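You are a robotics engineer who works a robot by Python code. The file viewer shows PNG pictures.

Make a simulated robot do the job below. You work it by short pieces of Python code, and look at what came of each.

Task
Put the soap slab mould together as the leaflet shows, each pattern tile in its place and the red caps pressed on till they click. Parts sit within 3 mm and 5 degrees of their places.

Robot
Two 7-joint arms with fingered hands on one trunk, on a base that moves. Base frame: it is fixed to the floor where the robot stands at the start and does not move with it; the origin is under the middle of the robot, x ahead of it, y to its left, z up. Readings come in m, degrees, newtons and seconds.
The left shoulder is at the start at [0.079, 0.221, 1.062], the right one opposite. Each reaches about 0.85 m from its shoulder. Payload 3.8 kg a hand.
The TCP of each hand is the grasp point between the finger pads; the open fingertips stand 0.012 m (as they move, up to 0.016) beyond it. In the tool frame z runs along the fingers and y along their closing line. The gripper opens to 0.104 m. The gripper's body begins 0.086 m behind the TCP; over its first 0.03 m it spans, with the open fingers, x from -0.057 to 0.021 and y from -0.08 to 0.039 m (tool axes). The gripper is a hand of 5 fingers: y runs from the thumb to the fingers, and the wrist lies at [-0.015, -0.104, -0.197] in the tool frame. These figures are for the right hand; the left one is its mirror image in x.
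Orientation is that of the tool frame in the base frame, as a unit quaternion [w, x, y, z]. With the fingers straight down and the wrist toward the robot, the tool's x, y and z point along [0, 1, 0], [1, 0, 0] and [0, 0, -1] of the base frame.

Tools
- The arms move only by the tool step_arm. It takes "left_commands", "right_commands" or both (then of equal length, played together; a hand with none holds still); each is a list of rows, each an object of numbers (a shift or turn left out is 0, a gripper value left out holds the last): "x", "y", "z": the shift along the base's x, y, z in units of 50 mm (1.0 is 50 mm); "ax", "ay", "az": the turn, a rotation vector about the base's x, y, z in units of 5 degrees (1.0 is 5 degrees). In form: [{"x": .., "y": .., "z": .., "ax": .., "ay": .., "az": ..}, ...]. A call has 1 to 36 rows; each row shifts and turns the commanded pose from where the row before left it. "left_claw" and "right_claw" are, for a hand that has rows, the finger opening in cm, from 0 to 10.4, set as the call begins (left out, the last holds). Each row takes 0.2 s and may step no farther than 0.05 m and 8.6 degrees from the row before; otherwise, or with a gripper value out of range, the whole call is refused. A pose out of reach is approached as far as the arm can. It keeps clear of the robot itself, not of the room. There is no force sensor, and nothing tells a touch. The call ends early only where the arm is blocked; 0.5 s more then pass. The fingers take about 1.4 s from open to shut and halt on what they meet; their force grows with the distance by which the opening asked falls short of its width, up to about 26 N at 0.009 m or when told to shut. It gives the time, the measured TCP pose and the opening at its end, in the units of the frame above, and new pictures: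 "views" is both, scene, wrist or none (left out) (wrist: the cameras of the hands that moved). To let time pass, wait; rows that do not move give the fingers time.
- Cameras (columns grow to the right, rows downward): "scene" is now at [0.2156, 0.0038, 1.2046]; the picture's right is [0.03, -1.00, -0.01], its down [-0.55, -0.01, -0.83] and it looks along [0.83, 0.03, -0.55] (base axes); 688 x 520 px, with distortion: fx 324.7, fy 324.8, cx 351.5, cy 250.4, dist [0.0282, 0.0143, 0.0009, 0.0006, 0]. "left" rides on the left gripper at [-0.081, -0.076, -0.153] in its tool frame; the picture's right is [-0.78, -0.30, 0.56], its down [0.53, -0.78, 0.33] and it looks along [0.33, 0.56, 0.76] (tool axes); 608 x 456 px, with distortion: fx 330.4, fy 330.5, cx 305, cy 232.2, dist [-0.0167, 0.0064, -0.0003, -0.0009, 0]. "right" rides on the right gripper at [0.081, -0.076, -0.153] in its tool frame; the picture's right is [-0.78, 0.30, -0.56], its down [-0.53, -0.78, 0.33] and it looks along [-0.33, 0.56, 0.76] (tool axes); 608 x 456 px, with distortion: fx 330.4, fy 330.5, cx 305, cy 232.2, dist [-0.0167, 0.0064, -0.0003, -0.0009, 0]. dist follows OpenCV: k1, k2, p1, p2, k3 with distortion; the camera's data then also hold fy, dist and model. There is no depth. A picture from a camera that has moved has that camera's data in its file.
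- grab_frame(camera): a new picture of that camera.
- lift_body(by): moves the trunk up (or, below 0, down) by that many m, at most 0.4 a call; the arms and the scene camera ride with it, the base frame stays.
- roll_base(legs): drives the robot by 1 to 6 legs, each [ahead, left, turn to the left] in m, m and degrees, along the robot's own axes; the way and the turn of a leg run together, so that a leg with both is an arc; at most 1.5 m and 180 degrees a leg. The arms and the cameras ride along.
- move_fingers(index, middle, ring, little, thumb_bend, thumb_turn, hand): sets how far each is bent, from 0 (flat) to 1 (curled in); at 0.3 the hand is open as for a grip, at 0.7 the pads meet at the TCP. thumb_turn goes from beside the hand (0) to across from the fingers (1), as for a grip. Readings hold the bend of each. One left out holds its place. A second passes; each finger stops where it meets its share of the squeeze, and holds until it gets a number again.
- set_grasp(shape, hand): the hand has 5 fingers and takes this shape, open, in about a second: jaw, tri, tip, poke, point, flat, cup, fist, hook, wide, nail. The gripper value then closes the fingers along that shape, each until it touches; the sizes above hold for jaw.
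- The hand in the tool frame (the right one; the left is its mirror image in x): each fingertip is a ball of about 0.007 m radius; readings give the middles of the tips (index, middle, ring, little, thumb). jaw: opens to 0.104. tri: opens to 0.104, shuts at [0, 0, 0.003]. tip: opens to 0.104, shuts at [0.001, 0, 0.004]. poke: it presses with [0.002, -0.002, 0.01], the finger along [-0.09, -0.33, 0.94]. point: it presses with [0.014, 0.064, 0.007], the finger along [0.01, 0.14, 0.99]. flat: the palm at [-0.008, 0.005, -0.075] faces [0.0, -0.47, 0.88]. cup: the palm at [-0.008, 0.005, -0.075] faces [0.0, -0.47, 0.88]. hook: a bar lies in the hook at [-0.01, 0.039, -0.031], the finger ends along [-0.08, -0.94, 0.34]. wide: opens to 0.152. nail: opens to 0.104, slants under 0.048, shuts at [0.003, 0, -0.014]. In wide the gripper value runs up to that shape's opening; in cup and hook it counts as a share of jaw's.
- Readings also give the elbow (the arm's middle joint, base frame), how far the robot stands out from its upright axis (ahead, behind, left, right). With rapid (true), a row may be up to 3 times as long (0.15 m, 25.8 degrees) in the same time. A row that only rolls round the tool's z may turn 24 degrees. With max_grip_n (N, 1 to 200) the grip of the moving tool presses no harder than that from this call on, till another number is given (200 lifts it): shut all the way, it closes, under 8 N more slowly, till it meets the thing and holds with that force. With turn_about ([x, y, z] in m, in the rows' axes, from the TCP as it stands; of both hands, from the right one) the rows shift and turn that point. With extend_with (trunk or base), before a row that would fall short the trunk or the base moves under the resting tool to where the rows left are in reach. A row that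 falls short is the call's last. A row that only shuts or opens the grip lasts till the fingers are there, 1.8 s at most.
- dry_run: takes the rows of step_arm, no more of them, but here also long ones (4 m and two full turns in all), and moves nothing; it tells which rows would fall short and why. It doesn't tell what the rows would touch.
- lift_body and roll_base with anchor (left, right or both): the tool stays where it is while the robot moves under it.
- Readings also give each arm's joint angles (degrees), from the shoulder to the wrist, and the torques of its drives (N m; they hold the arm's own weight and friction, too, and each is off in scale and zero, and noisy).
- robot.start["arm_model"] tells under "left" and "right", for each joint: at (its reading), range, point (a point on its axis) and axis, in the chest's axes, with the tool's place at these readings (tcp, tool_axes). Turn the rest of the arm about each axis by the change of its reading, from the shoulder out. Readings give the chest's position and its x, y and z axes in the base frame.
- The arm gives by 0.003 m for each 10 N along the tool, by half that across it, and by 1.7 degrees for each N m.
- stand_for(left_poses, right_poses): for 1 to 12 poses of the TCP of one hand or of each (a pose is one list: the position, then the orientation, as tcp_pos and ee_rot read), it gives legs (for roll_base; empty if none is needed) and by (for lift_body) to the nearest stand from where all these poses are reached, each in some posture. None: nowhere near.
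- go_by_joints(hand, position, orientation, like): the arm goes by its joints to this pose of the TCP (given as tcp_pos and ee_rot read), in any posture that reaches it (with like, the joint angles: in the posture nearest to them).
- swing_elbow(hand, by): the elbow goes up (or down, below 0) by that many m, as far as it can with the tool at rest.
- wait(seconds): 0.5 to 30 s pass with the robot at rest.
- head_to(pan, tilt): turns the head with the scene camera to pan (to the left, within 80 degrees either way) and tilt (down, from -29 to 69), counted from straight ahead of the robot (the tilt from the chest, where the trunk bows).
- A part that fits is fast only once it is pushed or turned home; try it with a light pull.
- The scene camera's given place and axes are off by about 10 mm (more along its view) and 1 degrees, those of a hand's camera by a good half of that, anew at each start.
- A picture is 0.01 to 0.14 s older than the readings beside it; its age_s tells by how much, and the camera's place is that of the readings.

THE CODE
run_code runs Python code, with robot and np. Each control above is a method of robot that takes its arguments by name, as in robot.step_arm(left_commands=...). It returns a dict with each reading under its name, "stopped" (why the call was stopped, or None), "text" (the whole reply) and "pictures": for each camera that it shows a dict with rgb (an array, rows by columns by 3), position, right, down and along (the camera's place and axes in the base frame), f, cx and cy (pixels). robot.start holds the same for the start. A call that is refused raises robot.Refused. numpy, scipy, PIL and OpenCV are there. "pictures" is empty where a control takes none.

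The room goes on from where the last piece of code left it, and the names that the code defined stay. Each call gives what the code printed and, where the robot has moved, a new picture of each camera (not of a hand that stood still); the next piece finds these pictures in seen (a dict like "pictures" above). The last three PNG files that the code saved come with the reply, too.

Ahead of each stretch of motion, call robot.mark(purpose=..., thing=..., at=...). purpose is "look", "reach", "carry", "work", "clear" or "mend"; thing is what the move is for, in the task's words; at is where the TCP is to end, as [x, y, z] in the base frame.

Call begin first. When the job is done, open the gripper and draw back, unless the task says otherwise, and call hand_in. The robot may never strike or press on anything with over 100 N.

Request:
begin()

```text
The code runs in /workdir/runs/start0.
time: 0.0
left_tcp_pos: [0.4229, 0.2205, 1.1034]
left_ee_rot: [0.0, 0.707, 0.707, 0.0]
left_opening: 0.1038
left_shape: jaw
left_bend: [0.3, 0.3, 0.3, 0.3, 0.3, 0.97]
left_fingertips: [[-0.0063, 0.0579, 0.0026], [0.0114, 0.0598, 0.0042], [0.0284, 0.0598, 0.0001], [0.0431, 0.0567, -0.0193], [-0.0005, -0.0593, 0.0015]]
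left_joint angles: [99.8, 59.4, -35.5, 125.5, 83.0, -115.2, 54.9]
left_joint torques: [10.0, 0.88, 5.02, -1.9, -0.65, 0.49, 0.03]
left_elbow: [0.2434, 0.4654, 1.0774]
right_tcp_pos: [0.4414, -0.1366, 1.0921]
right_ee_rot: [0.0, 0.707, 0.707, 0.0]
right_opening: 0.1035
right_shape: jaw
right_bend: [0.3, 0.3, 0.3, 0.3, 0.3, 0.97]
right_fingertips: [[0.0058, 0.058, 0.0031], [-0.0116, 0.0592, 0.004], [-0.028, 0.0589, -0.0001], [-0.0426, 0.0566, -0.0184], [0.0001, -0.0594, 0.0022]]
right_joint angles: [106.9, 45.5, -48.3, 122.9, 77.6, -115.2, 65.9]
right_joint torques: [11.65, 0.59, 5.26, -1.36, -0.68, 0.06, 0.21]
right_elbow: [0.2975, -0.4121, 1.094]
trunk travel left (down, up): [-0.15, 0.306]
robot x, y, heading: [-0.0012, -0.0008, 0.1]
stands out: [0.517, 0.316, 0.542, 0.489]
chest position: [0.0404, -0.0009, 1.0716]
chest axes: [[0.97, 0.0, -0.243], [0.0, 1.0, 0.0], [0.243, 0.0, 0.97]]
head pan, tilt: [2.0, 19.4]
at 0 s; pictures: scene, right, left
```

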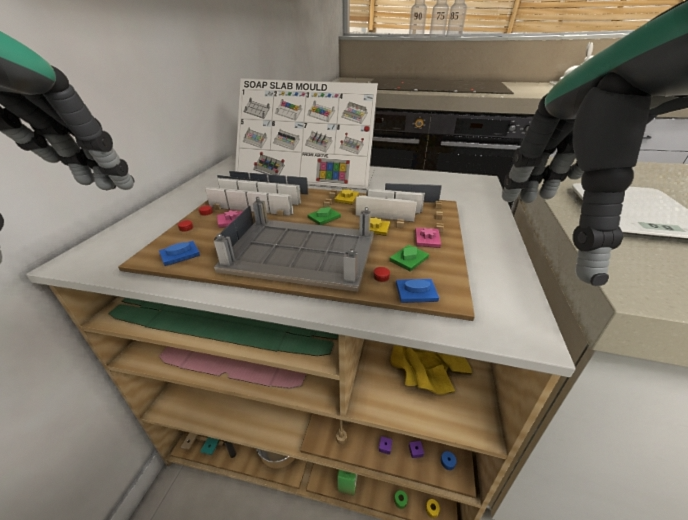

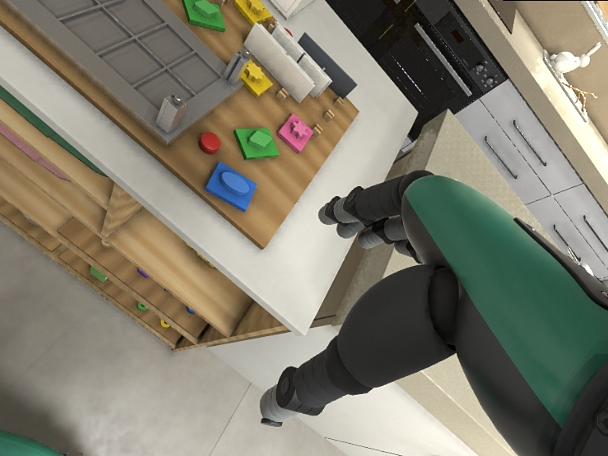

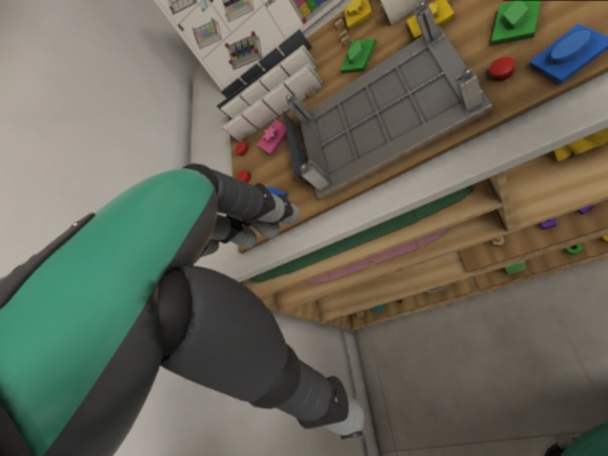

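```python
from PIL import Image
import cv2, json
print(robot.start.keys())
P=robot.start['pictures']
for k,v in P.items():
    print(k,{a:(b if a!='rgb' else b.shape) for a,b in v.items()})
print(robot.start['arm_model'])
def crop(pic,x0,y0,x1,y1,s,name):
    im=Image.fromarray(pic['rgb'] if isinstance(pic,dict) else pic).crop((x0,y0,x1,y1))
    im=im.resize((int((x1-x0)*s),int((y1-y0)*s)),Image.BICUBIC); im.save(name)
crop(P['scene'],225,70,395,195,7,'a.png')
crop(P['scene'],110,160,490,330,4,'b.png')
```

```text
dict_keys(['stopped', 'text', 'time', 'left_tcp_pos', 'left_ee_rot', 'left_opening', 'left_shape', 'left_bend', 'left_fingertips', 'left_joint angles', 'left_joint torques', 'left_elbow', 'right_tcp_pos', 'right_ee_rot', 'right_opening', 'right_shape', 'right_bend', 'right_fingertips', 'right_joint angles', 'right_joint torques', 'right_elbow', 'trunk travel left (down, up)', 'robot x, y, heading', 'stands out', 'chest position', 'chest axes', 'head pan, tilt', 'pictures', 'arm_model'])
scene {'position': array([0.2156, 0.0038, 1.2046]), 'right': array([ 0.0341, -0.9994, -0.0085]), 'down': array([-0.5519, -0.0117, -0.8338]), 'along': array([ 0.8332,  0.0332, -0.5519]), 'f': 324.7, 'cx': 351.5, 'cy': 250.4, 'fy': 324.8, 'dist': array([0.0282, 0.0143, 0.0009, 0.0006, 0.    ]), 'model': 'radial', 'age_s': 0.026, 'rgb': (520, 688, 3)}
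right {'position': array([ 0.3654, -0.055 ,  1.2441]), 'right': array([ 0.2952, -0.7759,  0.5574]), 'down': array([-0.778 , -0.5338, -0.3312]), 'along': array([ 0.5546, -0.3359, -0.7613]), 'f': 330.4, 'cx': 305.0, 'cy': 232.2, 'fy': 330.5, 'dist': array([-0.0167,  0.0064, -0.0003, -0.0009,  0.    ]), 'model': 'radial', 'age_s': 0.046, 'rgb': (456, 608, 3)}
left {'position': array([0.3482, 0.1392, 1.2553]), 'right': array([-0.2963, -0.7769, -0.5556]), 'down': array([-0.7773,  0.5341, -0.3324]), 'along': array([ 0.555 ,  0.3334, -0.7622]), 'f': 330.4, 'cx': 305.0, 'cy': 232.2, 'fy': 330.5, 'dist': array([-0.0167,  0.0064, -0.0003, -0.0009,  0.    ]), 'model': 'radial', 'age_s': 0.031, 'rgb': (456, 608, 3)}
{'left': {'at': [99.81, 59.36, -35.54, 125.47, 83.05, -115.17, 54.92], 'range': [[-66.0, 170.0], [-23.0, 147.0], [-147.0, 147.0], [2.0, 144.0], [-164.0, 164.0], [-115.0, 115.0], [-172.0, 172.0]], 'point': [[0.0396, 0.152, 0.0002], [0.0396, 0.2211, 0.0002], [0.0836, 0.2964, 0.0078], [0.1968, 0.4636, 0.0518], [0.2146, 0.4015, 0.1397], [0.2139, 0.2363, 0.2896], [0.2566, 0.2363, 0.255]], 'axis': [[0.0, -1.0, 0.0], [-0.1706, 0.0, 0.9853], [-0.5022, -0.8604, -0.087], [0.789, -0.4147, -0.4532], [0.0033, 0.7406, -0.672], [-0.5143, -0.5751, -0.6362], [-0.7776, -0.0003, 0.6288]], 'slides': [False, False, False, False, False, False, False], 'tcp': [0.363, 0.2213, 0.1235], 'tool_axes': [[-0.0004, 1.0, -0.0001], [0.9701, 0.0004, 0.2426], [0.2426, 0.0, -0.9701]]}, 'right': {'at': [106.86, 45.54, -48.29, 122.88, 77.62, -115.17, 65.93], 'range': [[-66.0, 170.0], [-23.0, 147.0], [-147.0, 147.0], [2.0, 144.0], [-164.0, 164.0], [-115.0, 115.0], [-172.0, 172.0]], 'point': [[0.0396, -0.1521, 0.0002], [0.0396, -0.2211, 0.0002], [0.0984, -0.2837, 0.018], [0.2447, -0.4141, 0.083], [0.2562, -0.3367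, 0.1589], [0.2344, -0.1523, 0.2825], [0.2771, -0.1524, 0.2479]], 'axis': [[0.0, -1.0, 0.0], [0.2902, 0.0, -0.957], [0.6702, -0.7138, 0.2032], [-0.6711, -0.466, 0.5765], [-0.0978, 0.8266, 0.5542], [0.5738, -0.4082, 0.71], [0.7775, -0.0008, -0.6288]], 'slides': [False, False, False, False, False, False, False], 'tcp': [0.3836, -0.1375, 0.1165], 'tool_axes': [[0.0008, 1.0, -0.0003], [0.9701, -0.0007, 0.2425], [0.2425, -0.0004, -0.9701]]}}
at 0 s; pictures: a.png, b.png
```

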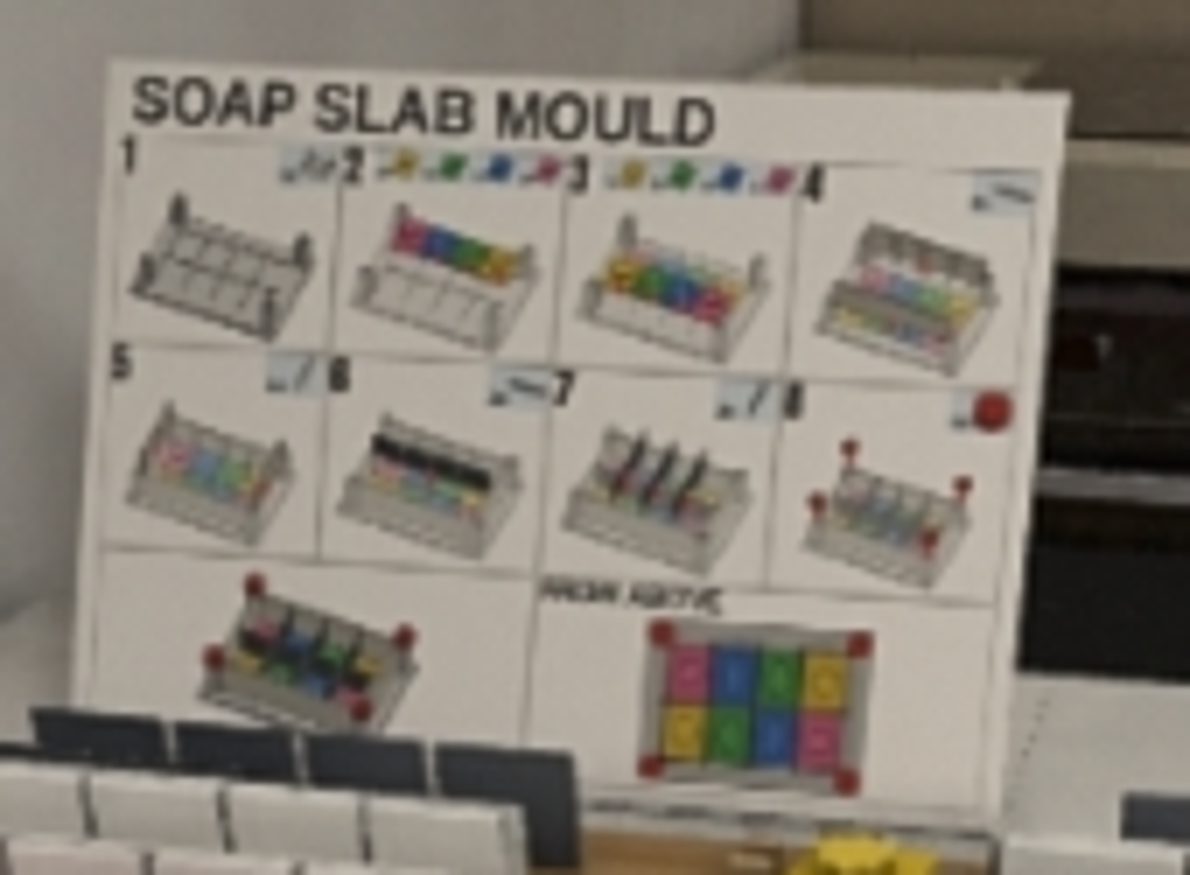

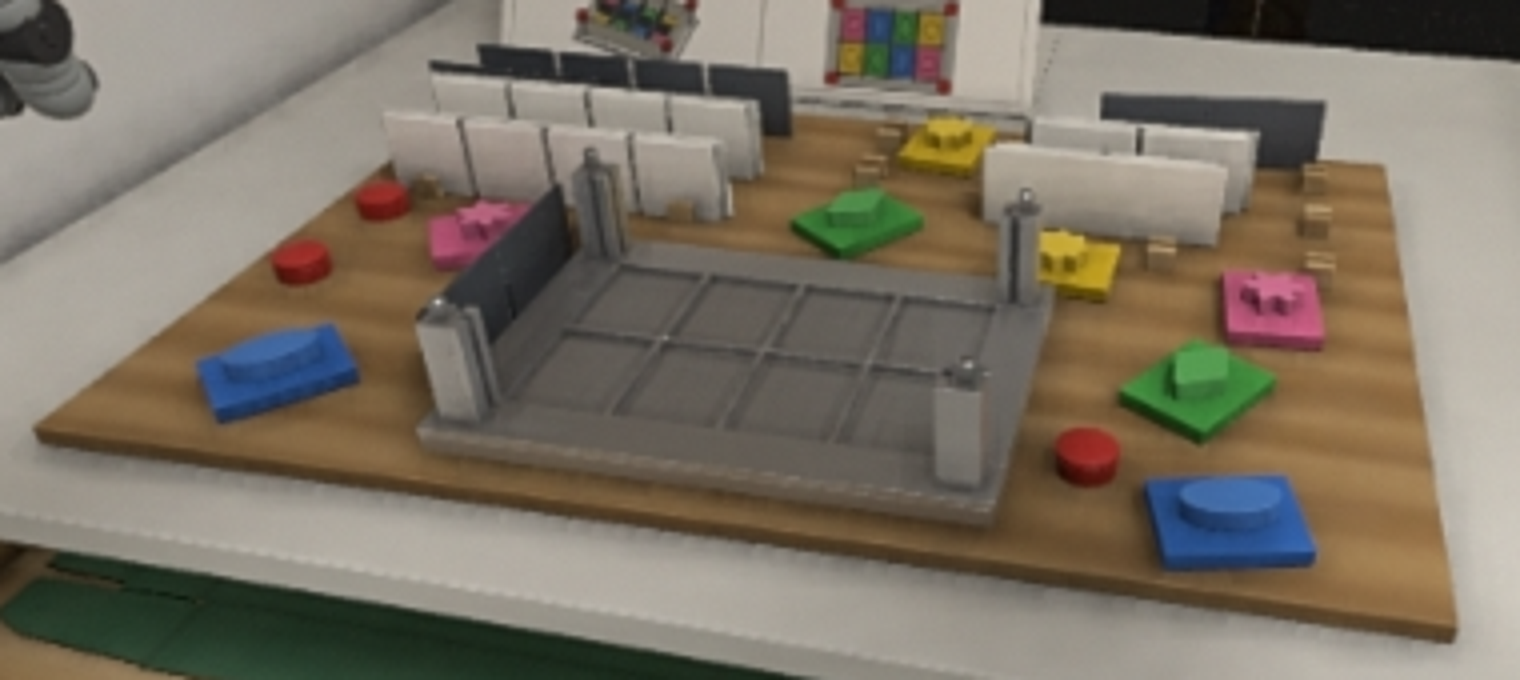

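```python
crop(P['right'],0,0,380,260,4,'a.png')
crop(P['left'],150,0,608,230,3.4,'b.png')
r=robot.grab_frame(camera='scene'); print(r.keys()); 
print(np.abs(r['pictures']['scene']['rgb'].astype(int)-P['scene']['rgb']).mean())
```

```text
dict_keys(['stopped', 'text', 'taken', 'pictures'])
0.8453590861657723
at 0 s; pictures: a.png, b.png
```

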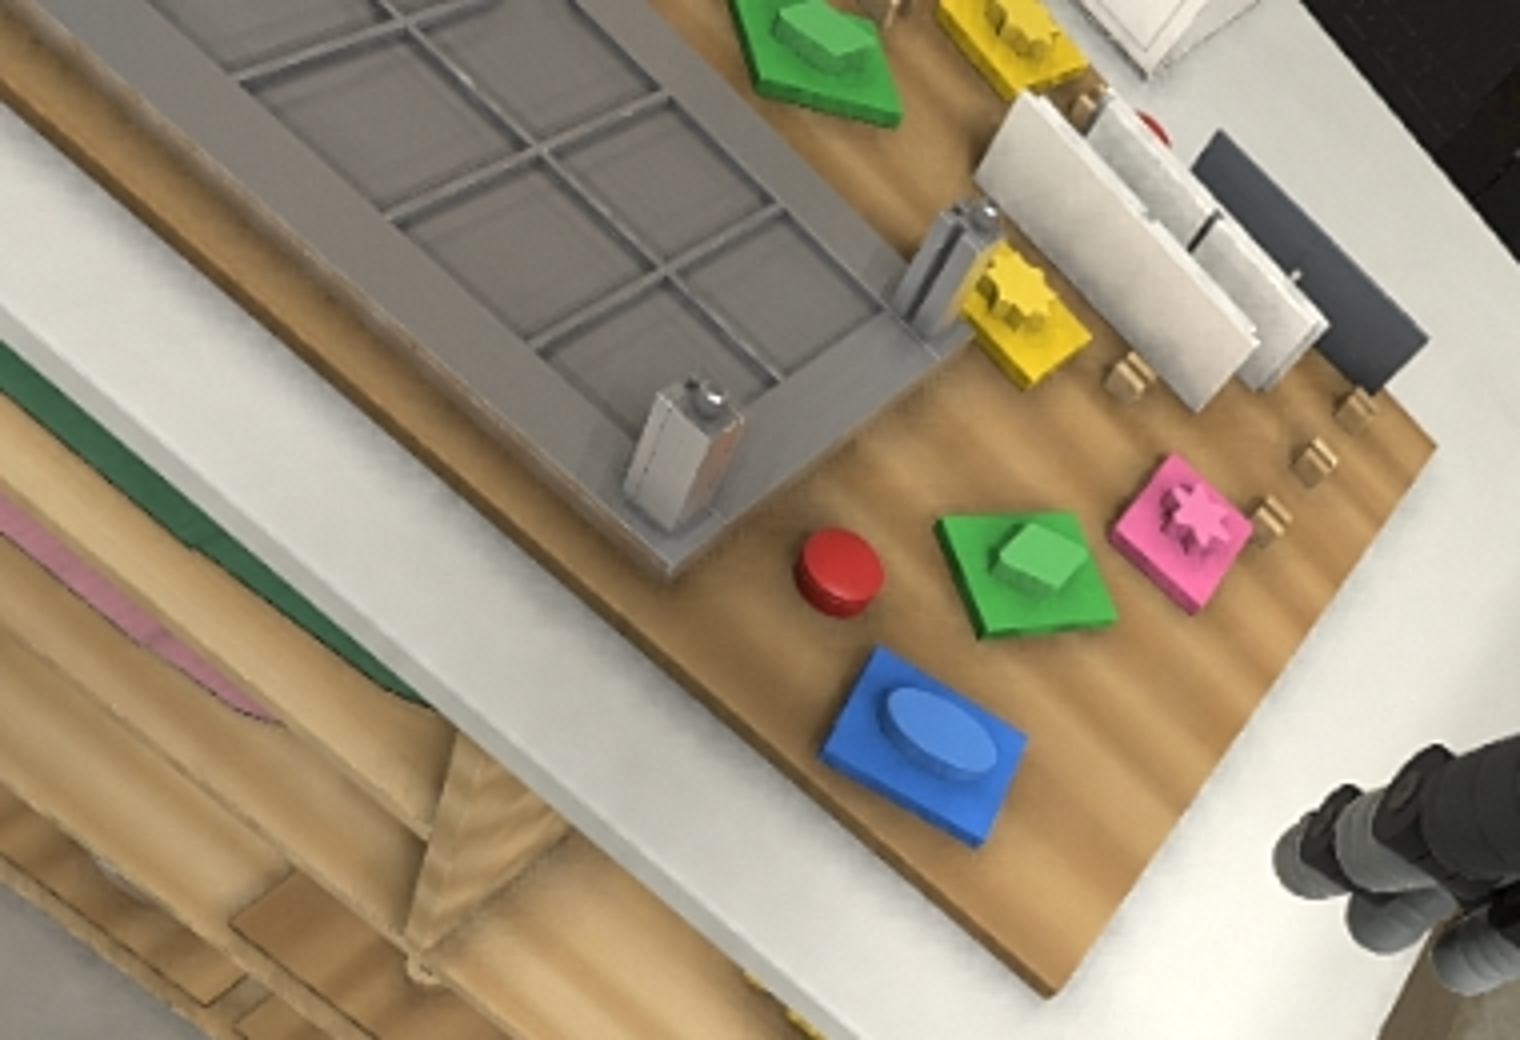

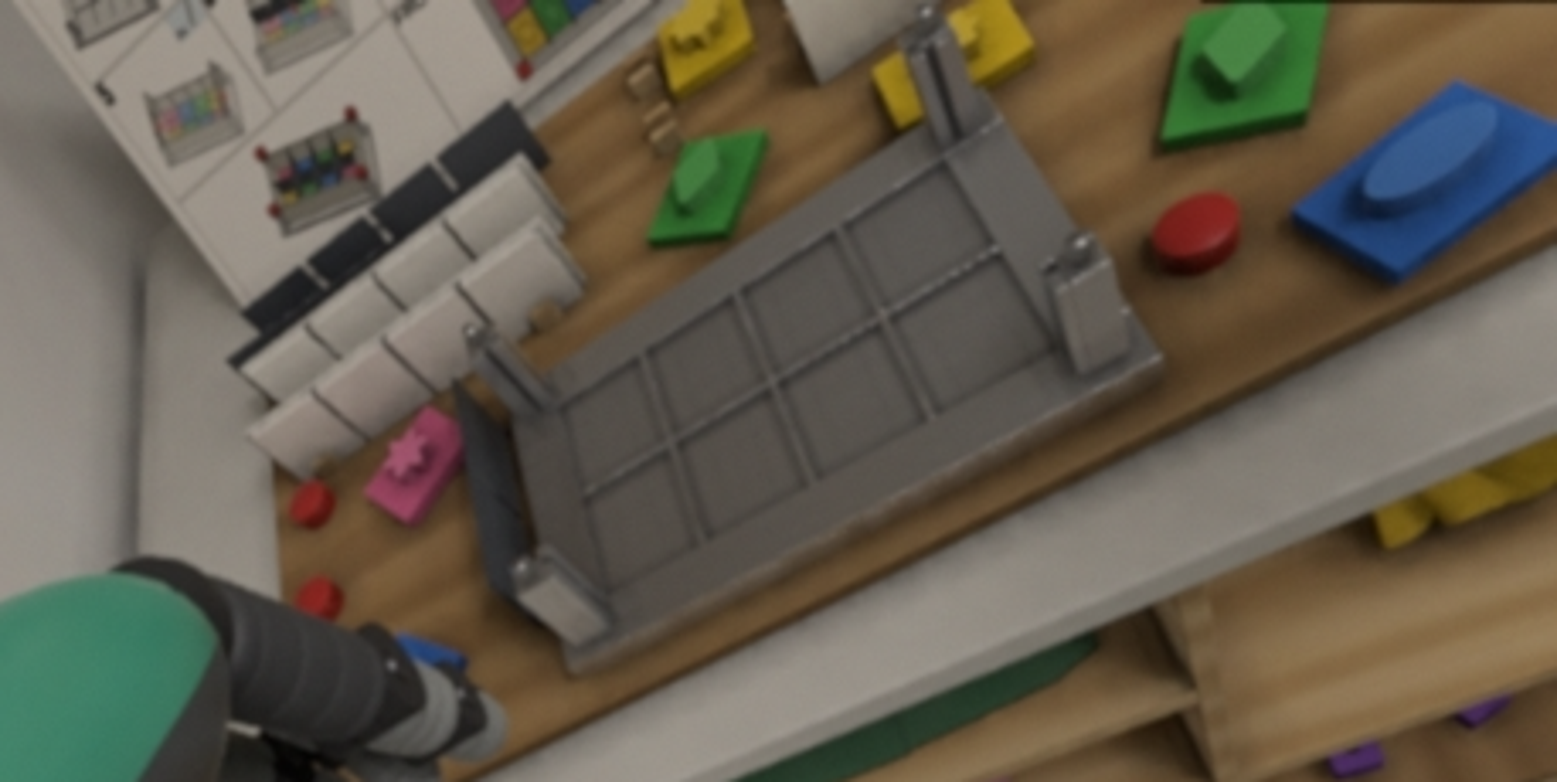

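```python
import numpy as np
from scipy.spatial.transform import Rotation as Rot
def camR(p): 
    R=np.array([p['right'],p['down'],p['along']]).T
    u,s,vt=np.linalg.svd(R); return u@vt
def Kof(p): return np.array([[p['f'],0,p['cx']],[0,p.get('fy',p['f']),p['cy']],[0,0,1.]])
def ray(p,uv):
    n=cv2.undistortPoints(np.array([[uv]],float),Kof(p),np.array(p['dist'],float))[0,0]
    d=camR(p)@np.array([n[0],n[1],1]); return np.array(p['position'],float),d/np.linalg.norm(d)
def proj(p,X):
    X=np.atleast_2d(np.array(X,float)); Xc=(X-p['position'])@camR(p)
    uv,_=cv2.projectPoints(Xc,np.zeros(3),np.zeros(3),Kof(p),np.array(p['dist'],float)); return uv[:,0,:]
def onz(p,uv,z):
    o,d=ray(p,uv); return o+d*(z-o[2])/d[2]
def tri(obs):
    A=np.zeros((3,3));b=np.zeros(3)
    for p,uv in obs:
        o,d=ray(p,uv);M=np.eye(3)-np.outer(d,d);A+=M;b+=M@o
    X=np.linalg.solve(A,b); return X,[np.round(proj(p,X)[0]-uv,1) for p,uv in obs]
S=lambda x,y:(P['scene'],(110+x/4-.5,160+y/4-.5))
R_=lambda x,y:(P['right'],(x/4-.5,y/4-.5))
L_=lambda x,y:(P['left'],(150+x/3.4-.5,y/3.4-.5))
np.set_printoptions(precision=4,suppress=True,linewidth=160)
for n,o in dict(NR=[S(967,360),R_(708,392),L_(1080,243)],FR=[S(1026,192),R_(988,210),L_(927,12)],NL=[S(437,302),L_(523,568)],FL=[S(590,152),L_(472,332)],cap=[S(1087,445),R_(842,563),L_(1197,222)],
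  bNR=[S(1455,625),R_(1052,985)],bFR=[S(1386,166),R_(1437,445)],g3=[S(874,362),R_(664,270),L_(884,318)],g2=[S(762,350),R_(540,150),L_(772,385)]).items():
    print(n,*tri(o))
```

```text
NR [0.658  0.0185 0.9147] [array([ 2. , -0.7]), array([-2.4,  0.9]), array([-2. ,  0.1])]
FR [ 0.8111 -0.0071  0.9159] [array([ 2.2, -0.6]), array([-2.2, -0.2]), array([-1.4,  0.7])]
NL [0.6944 0.2525 0.9169] [array([ 0.4, -0.3]), array([-0.1,  0.5])]
FL [0.8419 0.2257 0.9217] [array([ 0.5, -0.5]), array([-0. ,  0.9])]
cap [ 0.6869 -0.0356  0.8514] [array([ 2.6, -1. ]), array([-2.5,  0.5]), array([-2.2,  0.8])]
bNR [ 0.6118 -0.1831  0.8152] [array([1.8, 0.4]), array([-1.2, -1.3])]
bFR [ 1.0758 -0.2641  0.8069] [array([1.1, 0.2]), array([-0.8, -1.1])]
g3 [0.7503 0.0693 0.8511] [array([ 1.2, -0.2]), array([-1.6,  0.6]), array([-1.2, -0.5])]
g2 [0.7624 0.1252 0.849 ] [array([2.2, 0.1]), array([-2.8, -0.4]), array([-1.5, -0.4])]
at 0 s; pictures: none, as the robot has not moved
```

```python
sc=P['scene']
for n,uv,z in [('tFL',(28,274),.82),('tFR',(574,369),.82),('tBR',(497,176),.82),('cabL',(166,460),0.0),('cabR',(480,520),0.0),('wallfloor',(108,520),0),('bNL',(119,267),.83),('bNR',(474,316),.83),('bFR',(456,201),.83),('cnt',(594,349),.86),('cnt2',(688,368),.86),('leafL',(235,190),.83),('leafR',(368,190),.83)]:
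    print(n,onz(sc,uv,z))
print(tri([(sc,(574,369)),(P['right'],(304,333))]))
print(tri([(sc,(28,274)),(P['left'],(241,281))]))
def topview(p,z,x0,x1,y0,y1,res,name=None,yaw=0,org=(0,0)):
    xs=np.arange(x1,x0,-res); ys=np.arange(y1,y0,-res)
    X,Y=np.meshgrid(xs,ys,indexing='ij')
    c,s=np.cos(np.radians(yaw)),np.sin(np.radians(yaw))
    W=np.stack([org[0]+c*X-s*Y,org[1]+s*X+c*Y,np.full_like(X,z)],-1).reshape(-1,3)
    Xc=(W-p['position'])@camR(p); x=Xc[:,0]/Xc[:,2];y=Xc[:,1]/Xc[:,2];r2=x*x+y*y
    k1,k2,p1,p2,_=p['dist'];rad=1+k1*r2+k2*r2*r2
    u=p['f']*(x*rad+2*p1*x*y+p2*(r2+2*x*x))+p['cx']; v=p['fy']*(y*rad+p1*(r2+2*y*y)+2*p2*x*y)+p['cy']
    u[Xc[:,2]<0]=-100
    im=cv2.remap(p['rgb'],u.reshape(X.shape).astype('f4'),v.reshape(X.shape).astype('f4'),cv2.INTER_CUBIC)
    if name: Image.fromarray(im).save(name)
    return im
topview(sc,.835,.4,1.3,-.5,.8,.001,'a.png')
```

```text
tFL [0.703  0.6385 0.82  ]
tFR [ 0.5121 -0.2843  0.82  ]
tBR [ 1.2388 -0.4251  0.82  ]
cabL [0.7422 0.6587 0.    ]
cabR [ 0.6123 -0.349   0.    ]
wallfloor [0.5893 0.7421 0.    ]
bNL [0.714  0.4735 0.83  ]
bNR [ 0.5969 -0.1745  0.83  ]
bFR [ 1.0272 -0.2458  0.83  ]
cnt [ 0.5131 -0.2953  0.86  ]
cnt2 [ 0.491  -0.3854  0.86  ]
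leafL [1.0926 0.3766 0.83  ]
leafR [ 1.0993 -0.0107  0.83  ]
(array([ 0.5305, -0.3079,  0.7956]), [array([4.1, 0.4]), array([-2.3, -2. ])])
(array([0.5232, 0.3693, 0.9792]), [array([ 23. , -11.5]), array([-2.3, 18.7])])
at 0 s; pictures: a.png
```

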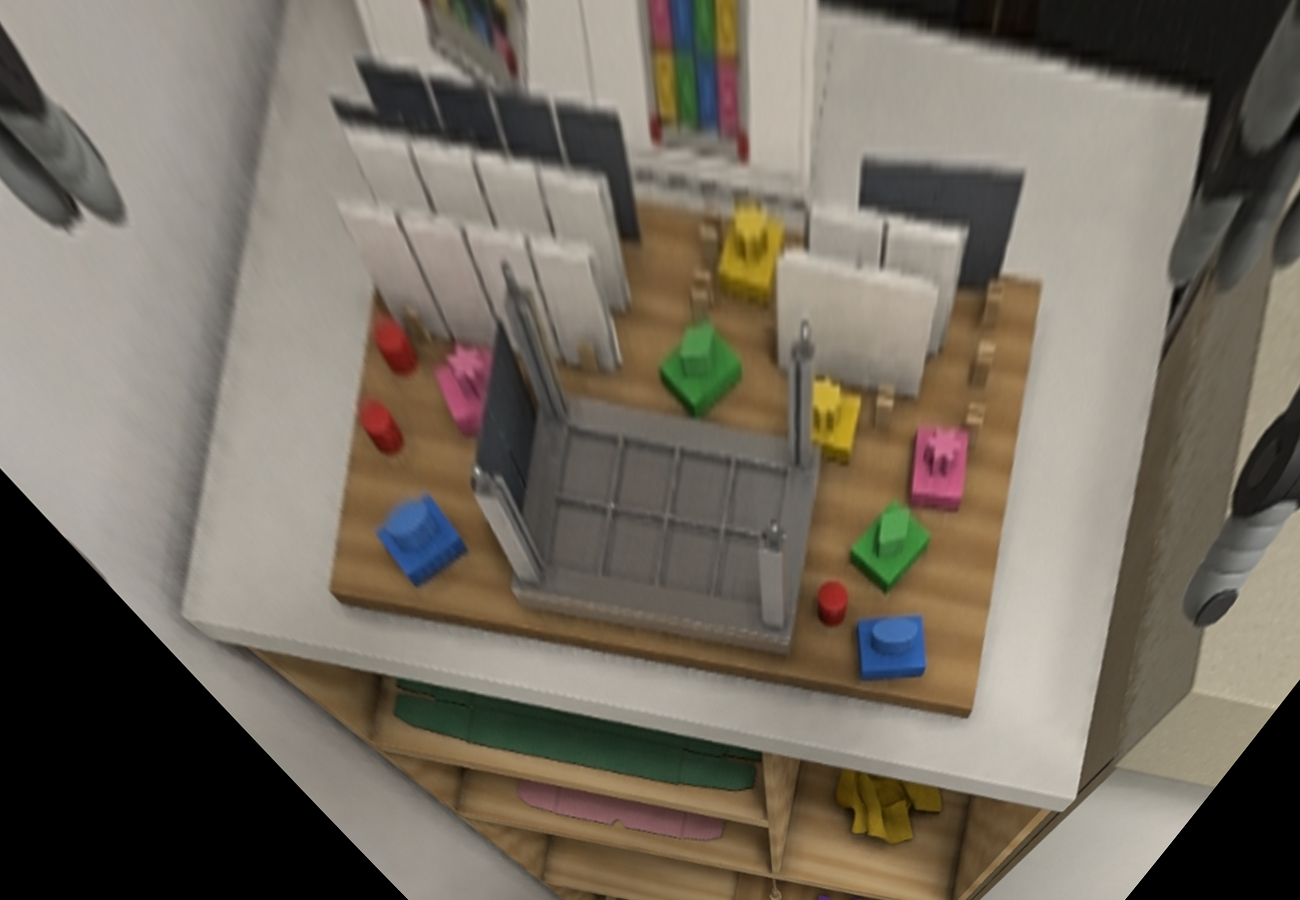

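```python
for z in (0.1,0.2,0.3,0.4,.6,.8):
    print(z,onz(P['right'],(0,431),z),onz(P['right'],(60,455),z),onz(P['left'],(607,430),z),onz(P['left'],(560,452),z))
crop(P['right'],0,356,200,456,4,'a.png');crop(P['left'],458,356,608,456,4,'b.png')
R0=np.array([[0,1,0],[1,0,0],[0,0,-1.]]).T
def Rz(a): return Rot.from_euler('z',a,degrees=True).as_matrix()
def quat(R): q=Rot.from_matrix(R).as_quat(); return [q[3],q[0],q[1],q[2]]
def Rq(q): return Rot.from_quat([q[1],q[2],q[3],q[0]]).as_matrix()
def pose(p,yaw): return [float(v) for v in list(p)+quat(Rz(yaw)@R0)]
Lp=[pose([1.06,.33,.89],-11),pose([.72,.39,.85],-11),pose([.76,.125,.86],-11),pose([.76,.125,.99],-11),pose([.78,.27,.89],-101)]
Rp=[pose([1.03,-.12,.89],-11),pose([.66,-.12,.85],-11),pose([.76,.125,.86],-11),pose([.76,.125,.99],-11),pose([.78,.24,.89],79)]
r=robot.stand_for(left_poses=Lp,right_poses=Rp); print(r)
```

```text
0.1 [ 0.2164 -0.0071  0.1   ] [ 0.2058 -0.1522  0.1   ] [0.1988 0.0901 0.1   ] [0.1852 0.2086 0.1   ]
0.2 [ 0.2294 -0.0113  0.2   ] [ 0.2197 -0.1437  0.2   ] [0.2117 0.0944 0.2   ] [0.1993 0.2026 0.2   ]
0.3 [ 0.2424 -0.0155  0.3   ] [ 0.2337 -0.1352  0.3   ] [0.2246 0.0986 0.3   ] [0.2134 0.1966 0.3   ]
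0.4 [ 0.2554 -0.0197  0.4   ] [ 0.2476 -0.1267  0.4   ] [0.2376 0.1029 0.4   ] [0.2275 0.1906 0.4   ]
0.6 [ 0.2815 -0.028   0.6   ] [ 0.2755 -0.1097  0.6   ] [0.2634 0.1114 0.6   ] [0.2557 0.1786 0.6   ]
0.8 [ 0.3076 -0.0364  0.8   ] [ 0.3034 -0.0927  0.8   ] [0.2893 0.1199 0.8   ] [0.2839 0.1666 0.8   ]
{'stopped': None, 'text': 'legs: None\nby: None', 'legs': None, 'by': None, 'pictures': {}}
at 0 s; pictures: scene, a.png, b.png
```

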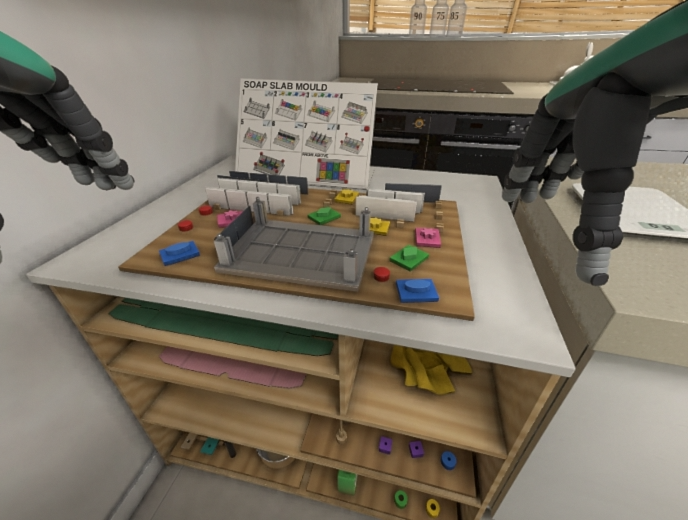

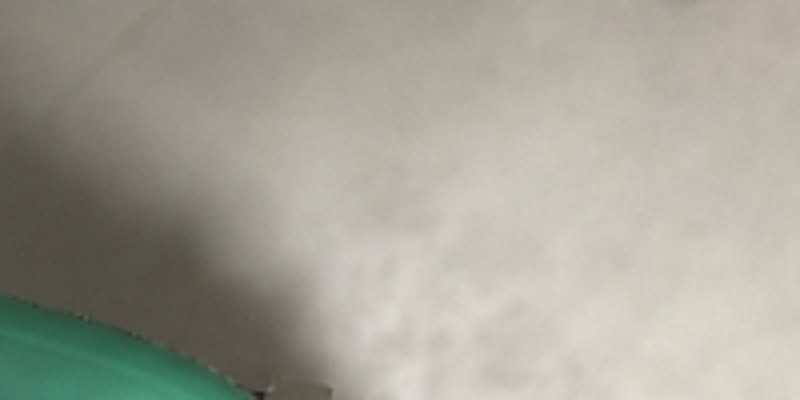

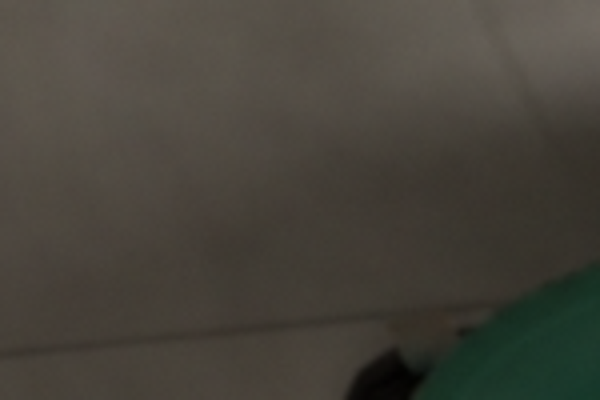

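```python
AM=robot.start['arm_model']
from scipy.optimize import least_squares
def fk(hand,q,full=False):
    m=AM[hand]; T=np.eye(4); pts=[]
    for i in range(7):
        a=np.array(m['axis'][i]);a=a/np.linalg.norm(a);p=np.array(m['point'][i])
        pts.append(T[:3,:3]@p+T[:3,3])
        Ri=Rot.from_rotvec(a*np.radians(q[i]-m['at'][i])).as_matrix()
        Ti=np.eye(4);Ti[:3,:3]=Ri;Ti[:3,3]=p-Ri@p;T=T@Ti
    pos=T[:3,:3]@np.array(m['tcp'])+T[:3,3]; R=T[:3,:3]@np.array(m['tool_axes']).T
    return (pos,R,pts) if full else (pos,R)
for h in ('left','right'):
    pts=np.array(AM[h]['point']); print(np.linalg.norm(pts[3]-pts[1]),np.linalg.norm(pts[5]-pts[3]))
    Rt=np.array(AM[h]['tool_axes']); print(Rt@(pts[5]-AM[h]['tcp']),Rt@np.array(AM[h]['axis'][6]))
for nm,l,r_ in [('Lfar',[Lp[0]],None),('Rfar',None,[Rp[0]]),('Lall',Lp,None),('Rall',None,Rp),('mid',Lp[1:],Rp[1:]),('flip',None,[pose([.70,.115,.89],169)]),('flipL',[pose([.70,.115,.89],169)],None)]:
    kw={}
    if l: kw['left_poses']=l
    if r_: kw['right_poses']=r_
    print(nm,robot.stand_for(**kw)['text'].replace('\n',' '))
```

```text
0.29356541008776904 0.32940330903013104
[ 0.015  -0.1043 -0.1973] [-0.0001 -0.6018 -0.7986]
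0.29354871827347506 0.329310765083682
[-0.015  -0.1045 -0.1972] [0.     0.6018 0.7985]
Lfar legs: [[0.3, 0.15, 0.0], [0.0, 0.0, -30.0]] by: 0.0
Rfar legs: [[0.3, 0.15, 0.0], [0.0, 0.0, 15.0]] by: 0.0
Lall legs: [[0.225, 0.15, 0.0], [0.0, 0.0, -30.0]] by: -0.1
Rall legs: [[0.3, 0.3, 0.0]] by: -0.1
mid legs: [[0.225, 0.225, 0.0]] by: -0.1
flip legs: [[0.3, 0.15, 0.0]] by: 0.0
flipL legs: [[0.225, -0.075, 0.0]] by: 0.0
at 0 s; pictures: scene
```

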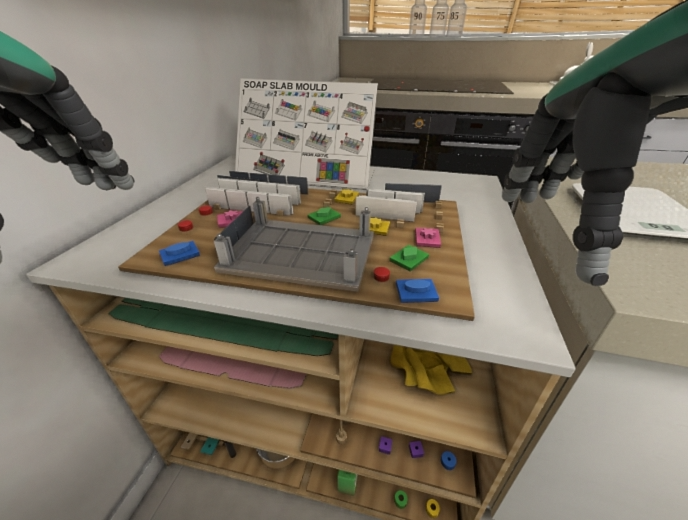

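```python
n_=np.array([np.cos(np.radians(-11)),np.sin(np.radians(-11)),0]);t_=np.array([-n_[1],n_[0],0])
crop(P['left'],200,230,450,456,4,'a.png');crop(sc,0,240,260,520,3.5,'b.png')
for p,uv,z in [(P['left'],(345,335),0),(P['left'],(366,450),0),(P['left'],(352,333),0),(P['left'],(378,452),0),(sc,(166,462),0),(sc,(112,519),0),(P['left'],(241,281),.82),(sc,(28,274),.82),(P['right'],(304,333),.82),(P['left'],(607,128),.82),(P['left'],(352,329),0),(P['right'],(175,349),0)]:
    X=onz(p,uv,z);print(uv,X,round(X@n_,3),round(X@t_,3))
```

```text
(345, 335) [ 0.7203  0.6847 -0.    ] 0.576 0.81
(366, 450) [0.3293 0.7669 0.    ] 0.177 0.816
(352, 333) [0.7143 0.6528 0.    ] 0.577 0.777
(378, 452) [0.3118 0.7257 0.    ] 0.168 0.772
(166, 462) [0.7362 0.6555 0.    ] 0.598 0.784
(112, 519) [0.5914 0.7322 0.    ] 0.441 0.832
(241, 281) [0.656  0.4874 0.82  ] 0.551 0.604
(28, 274) [0.703  0.6385 0.82  ] 0.568 0.761
(304, 333) [ 0.5205 -0.2988  0.82  ] 0.568 -0.194
(607, 128) [ 0.5447 -0.0676  0.82  ] 0.548 0.038
(352, 329) [0.7286 0.6463 0.    ] 0.592 0.773
(175, 349) [ 0.5489 -0.303   0.    ] 0.597 -0.193
at 0 s; pictures: a.png, b.png
```

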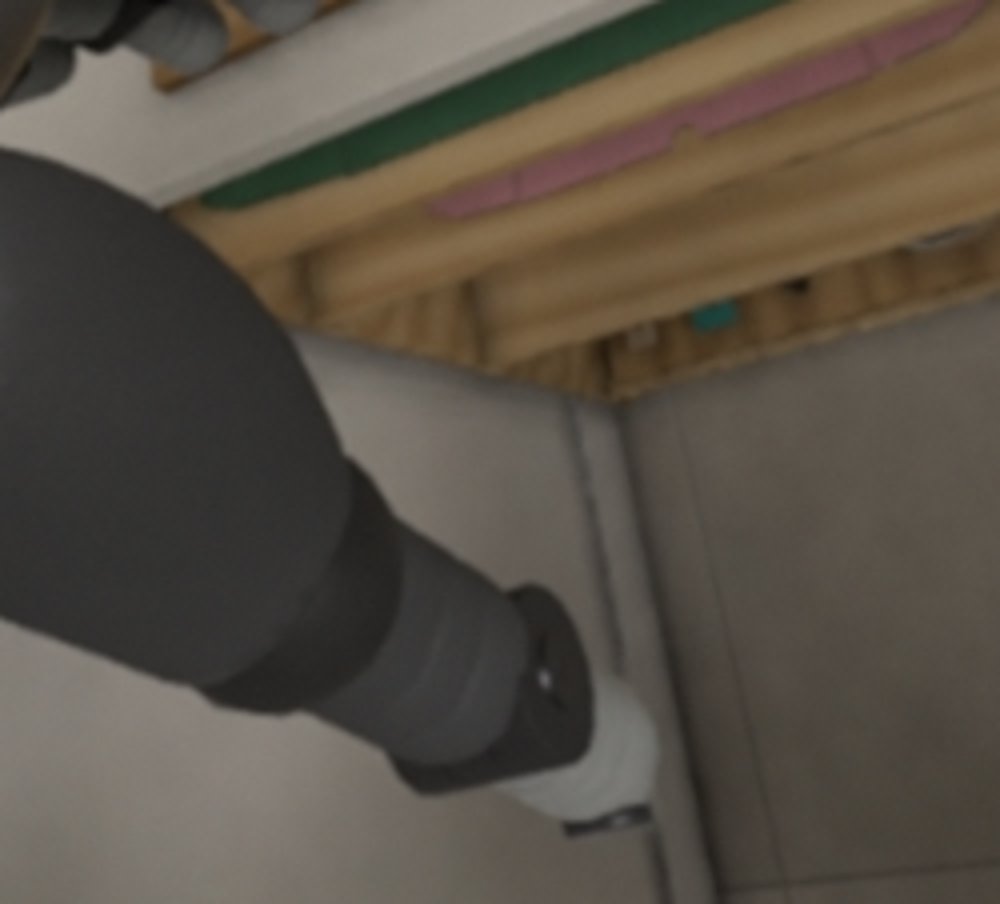

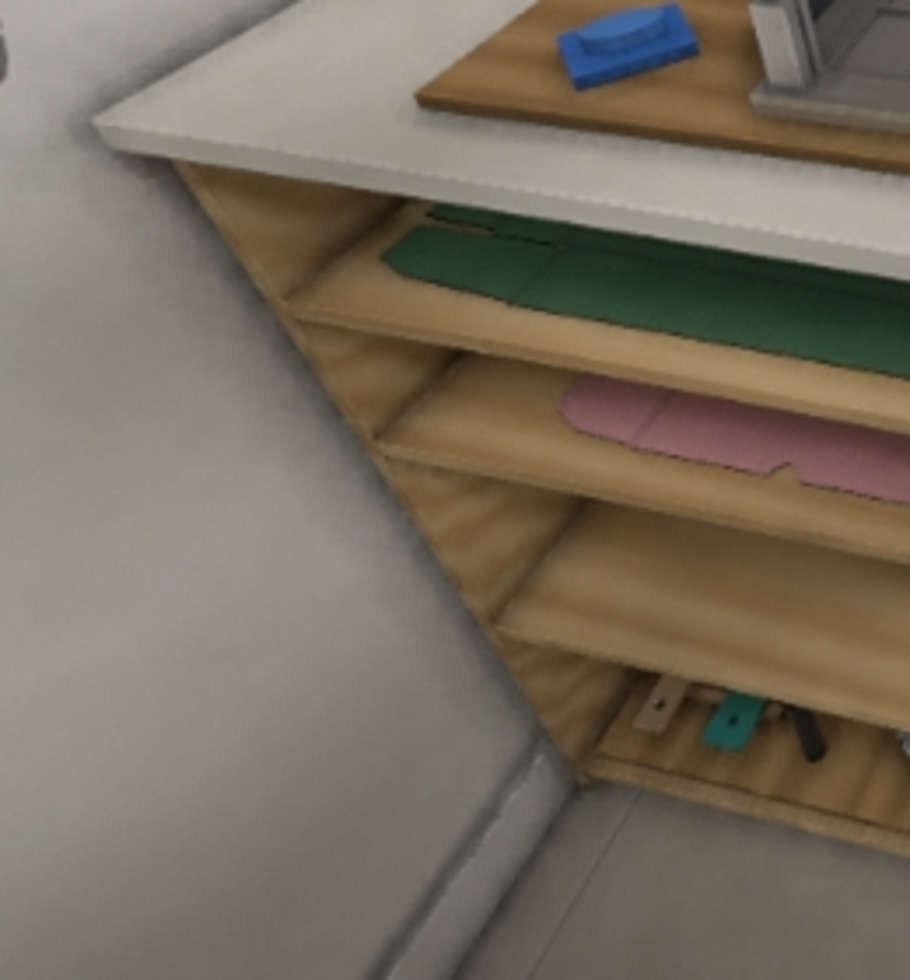

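```python
robot.mark(purpose="reach",thing="soap slab mould",at=[0.70,-0.07,1.09])
r=robot.roll_base(legs=[[0.275,0.172,-11]]); print(r['text'])
OBS=[]  # every picture with the readings of its time
def keep(pics,rd,tag):
    for k,p in pics.items():
        OBS.append(dict(cam=k,p=p,rd=rd,tag=tag))
keep(P,robot.start,'start'); keep(r['pictures'],r,'rolled'); LAST=r
```

```text
time: 3.4
left_tcp_pos: [0.7378, 0.2853, 1.1035]
left_ee_rot: [0.001, 0.77, 0.638, 0.001]
left_opening: 0.1038
left_shape: jaw
left_bend: [0.3, 0.3, 0.3, 0.3, 0.3, 0.97]
left_fingertips: [[-0.0063, 0.0579, 0.0026], [0.0114, 0.0598, 0.0042], [0.0284, 0.0598, 0.0001], [0.0431, 0.0567, -0.0193], [-0.0005, -0.0593, 0.0015]]
left_joint angles: [99.8, 59.4, -35.5, 125.5, 83.0, -115.1, 54.9]
left_joint torques: [10.07, 0.89, 4.92, -1.94, -0.63, 0.51, 0.03]
left_elbow: [0.6051, 0.5545, 1.0759]
right_tcp_pos: [0.6894, -0.0711, 1.0914]
right_ee_rot: [0.0, 0.77, 0.638, 0.0]
right_opening: 0.1035
right_shape: jaw
right_bend: [0.3, 0.3, 0.3, 0.3, 0.3, 0.97]
right_fingertips: [[0.0058, 0.058, 0.0031], [-0.0116, 0.0592, 0.004], [-0.028, 0.0589, -0.0001], [-0.0426, 0.0566, -0.0184], [0.0001, -0.0594, 0.0022]]
right_joint angles: [106.8, 45.6, -48.3, 122.9, 77.6, -115.2, 65.9]
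right_joint torques: [11.53, 0.63, 5.38, -1.39, -0.67, 0.12, 0.22]
right_elbow: [0.4972, -0.3158, 1.0951]
trunk travel left (down, up): [-0.15, 0.306]
robot x, y, heading: [0.2787, 0.1434, -10.7]
stands out: [0.517, 0.35, 0.542, 0.489]
chest position: [0.3199, 0.1375, 1.0725]
chest axes: [[0.9531, -0.1808, -0.2426], [0.1863, 0.9825, 0.0001], [0.2384, -0.0453, 0.9701]]
head pan, tilt: [2.0, 19.4]
at 3 s; pictures: scene, right, left
```

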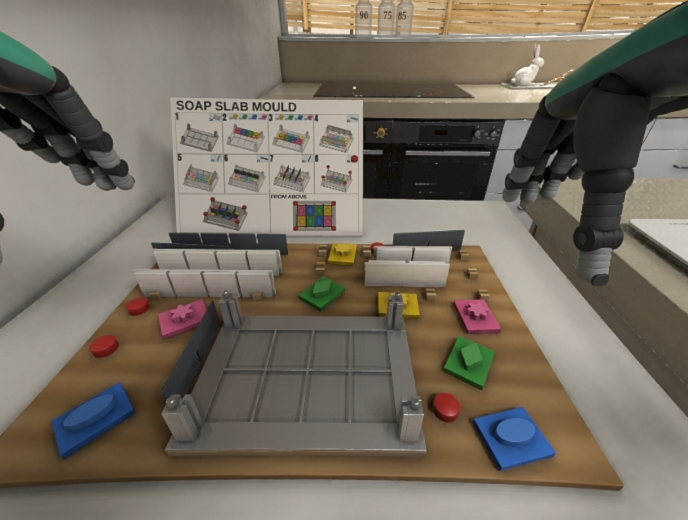

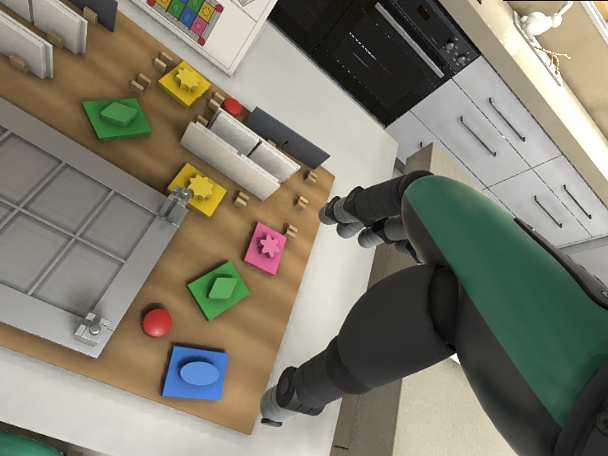

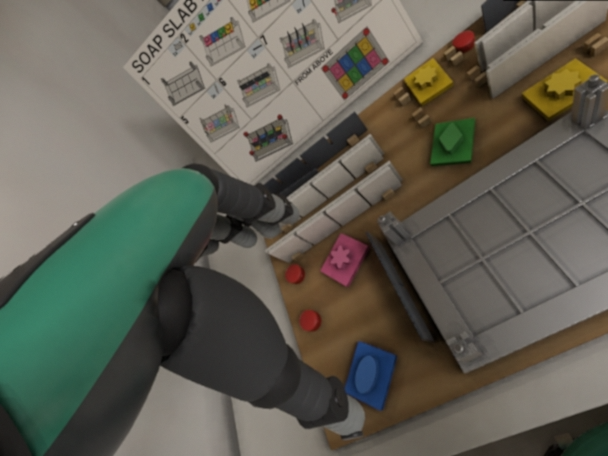

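```python
def avgpic(cam,n=6):
    ps=[robot.grab_frame(camera=cam)['pictures'][cam] for i in range(n)]
    p=dict(ps[-1]); p['rgb']=np.clip(np.mean([q['rgb'] for q in ps],0)+.5,0,255).astype('u1'); return p
A={c:avgpic(c) for c in ('scene','left','right')}
for c in A: print(c,A[c]['position'],A[c]['along'])
keep({k:A[k] for k in A},LAST,'A')
def crop(pic,x0,y0,x1,y1,s,name,gain=1):
    a=pic['rgb'] if isinstance(pic,dict) else pic
    im=Image.fromarray(np.clip(a*float(gain),0,255).astype('u1')).crop((x0,y0,x1,y1))
    im=im.resize((int((x1-x0)*s),int((y1-y0)*s)),Image.LANCZOS); im.save(name)
crop(A['scene'],165,92,370,242,7,'a.png')
crop(A['right'],100,0,350,230,6,'b.png')
crop(A['scene'],80,220,520,360,3.6,'c.png')
```

```text
scene [0.4927 0.1088 1.2047] [ 0.825  -0.1227 -0.5516]
left [0.6473 0.2185 1.2545] [ 0.6069  0.2254 -0.7621]
right [0.6297 0.0228 1.2435] [ 0.4836 -0.4319 -0.7612]
at 3 s; pictures: a.png, b.png, c.png
```

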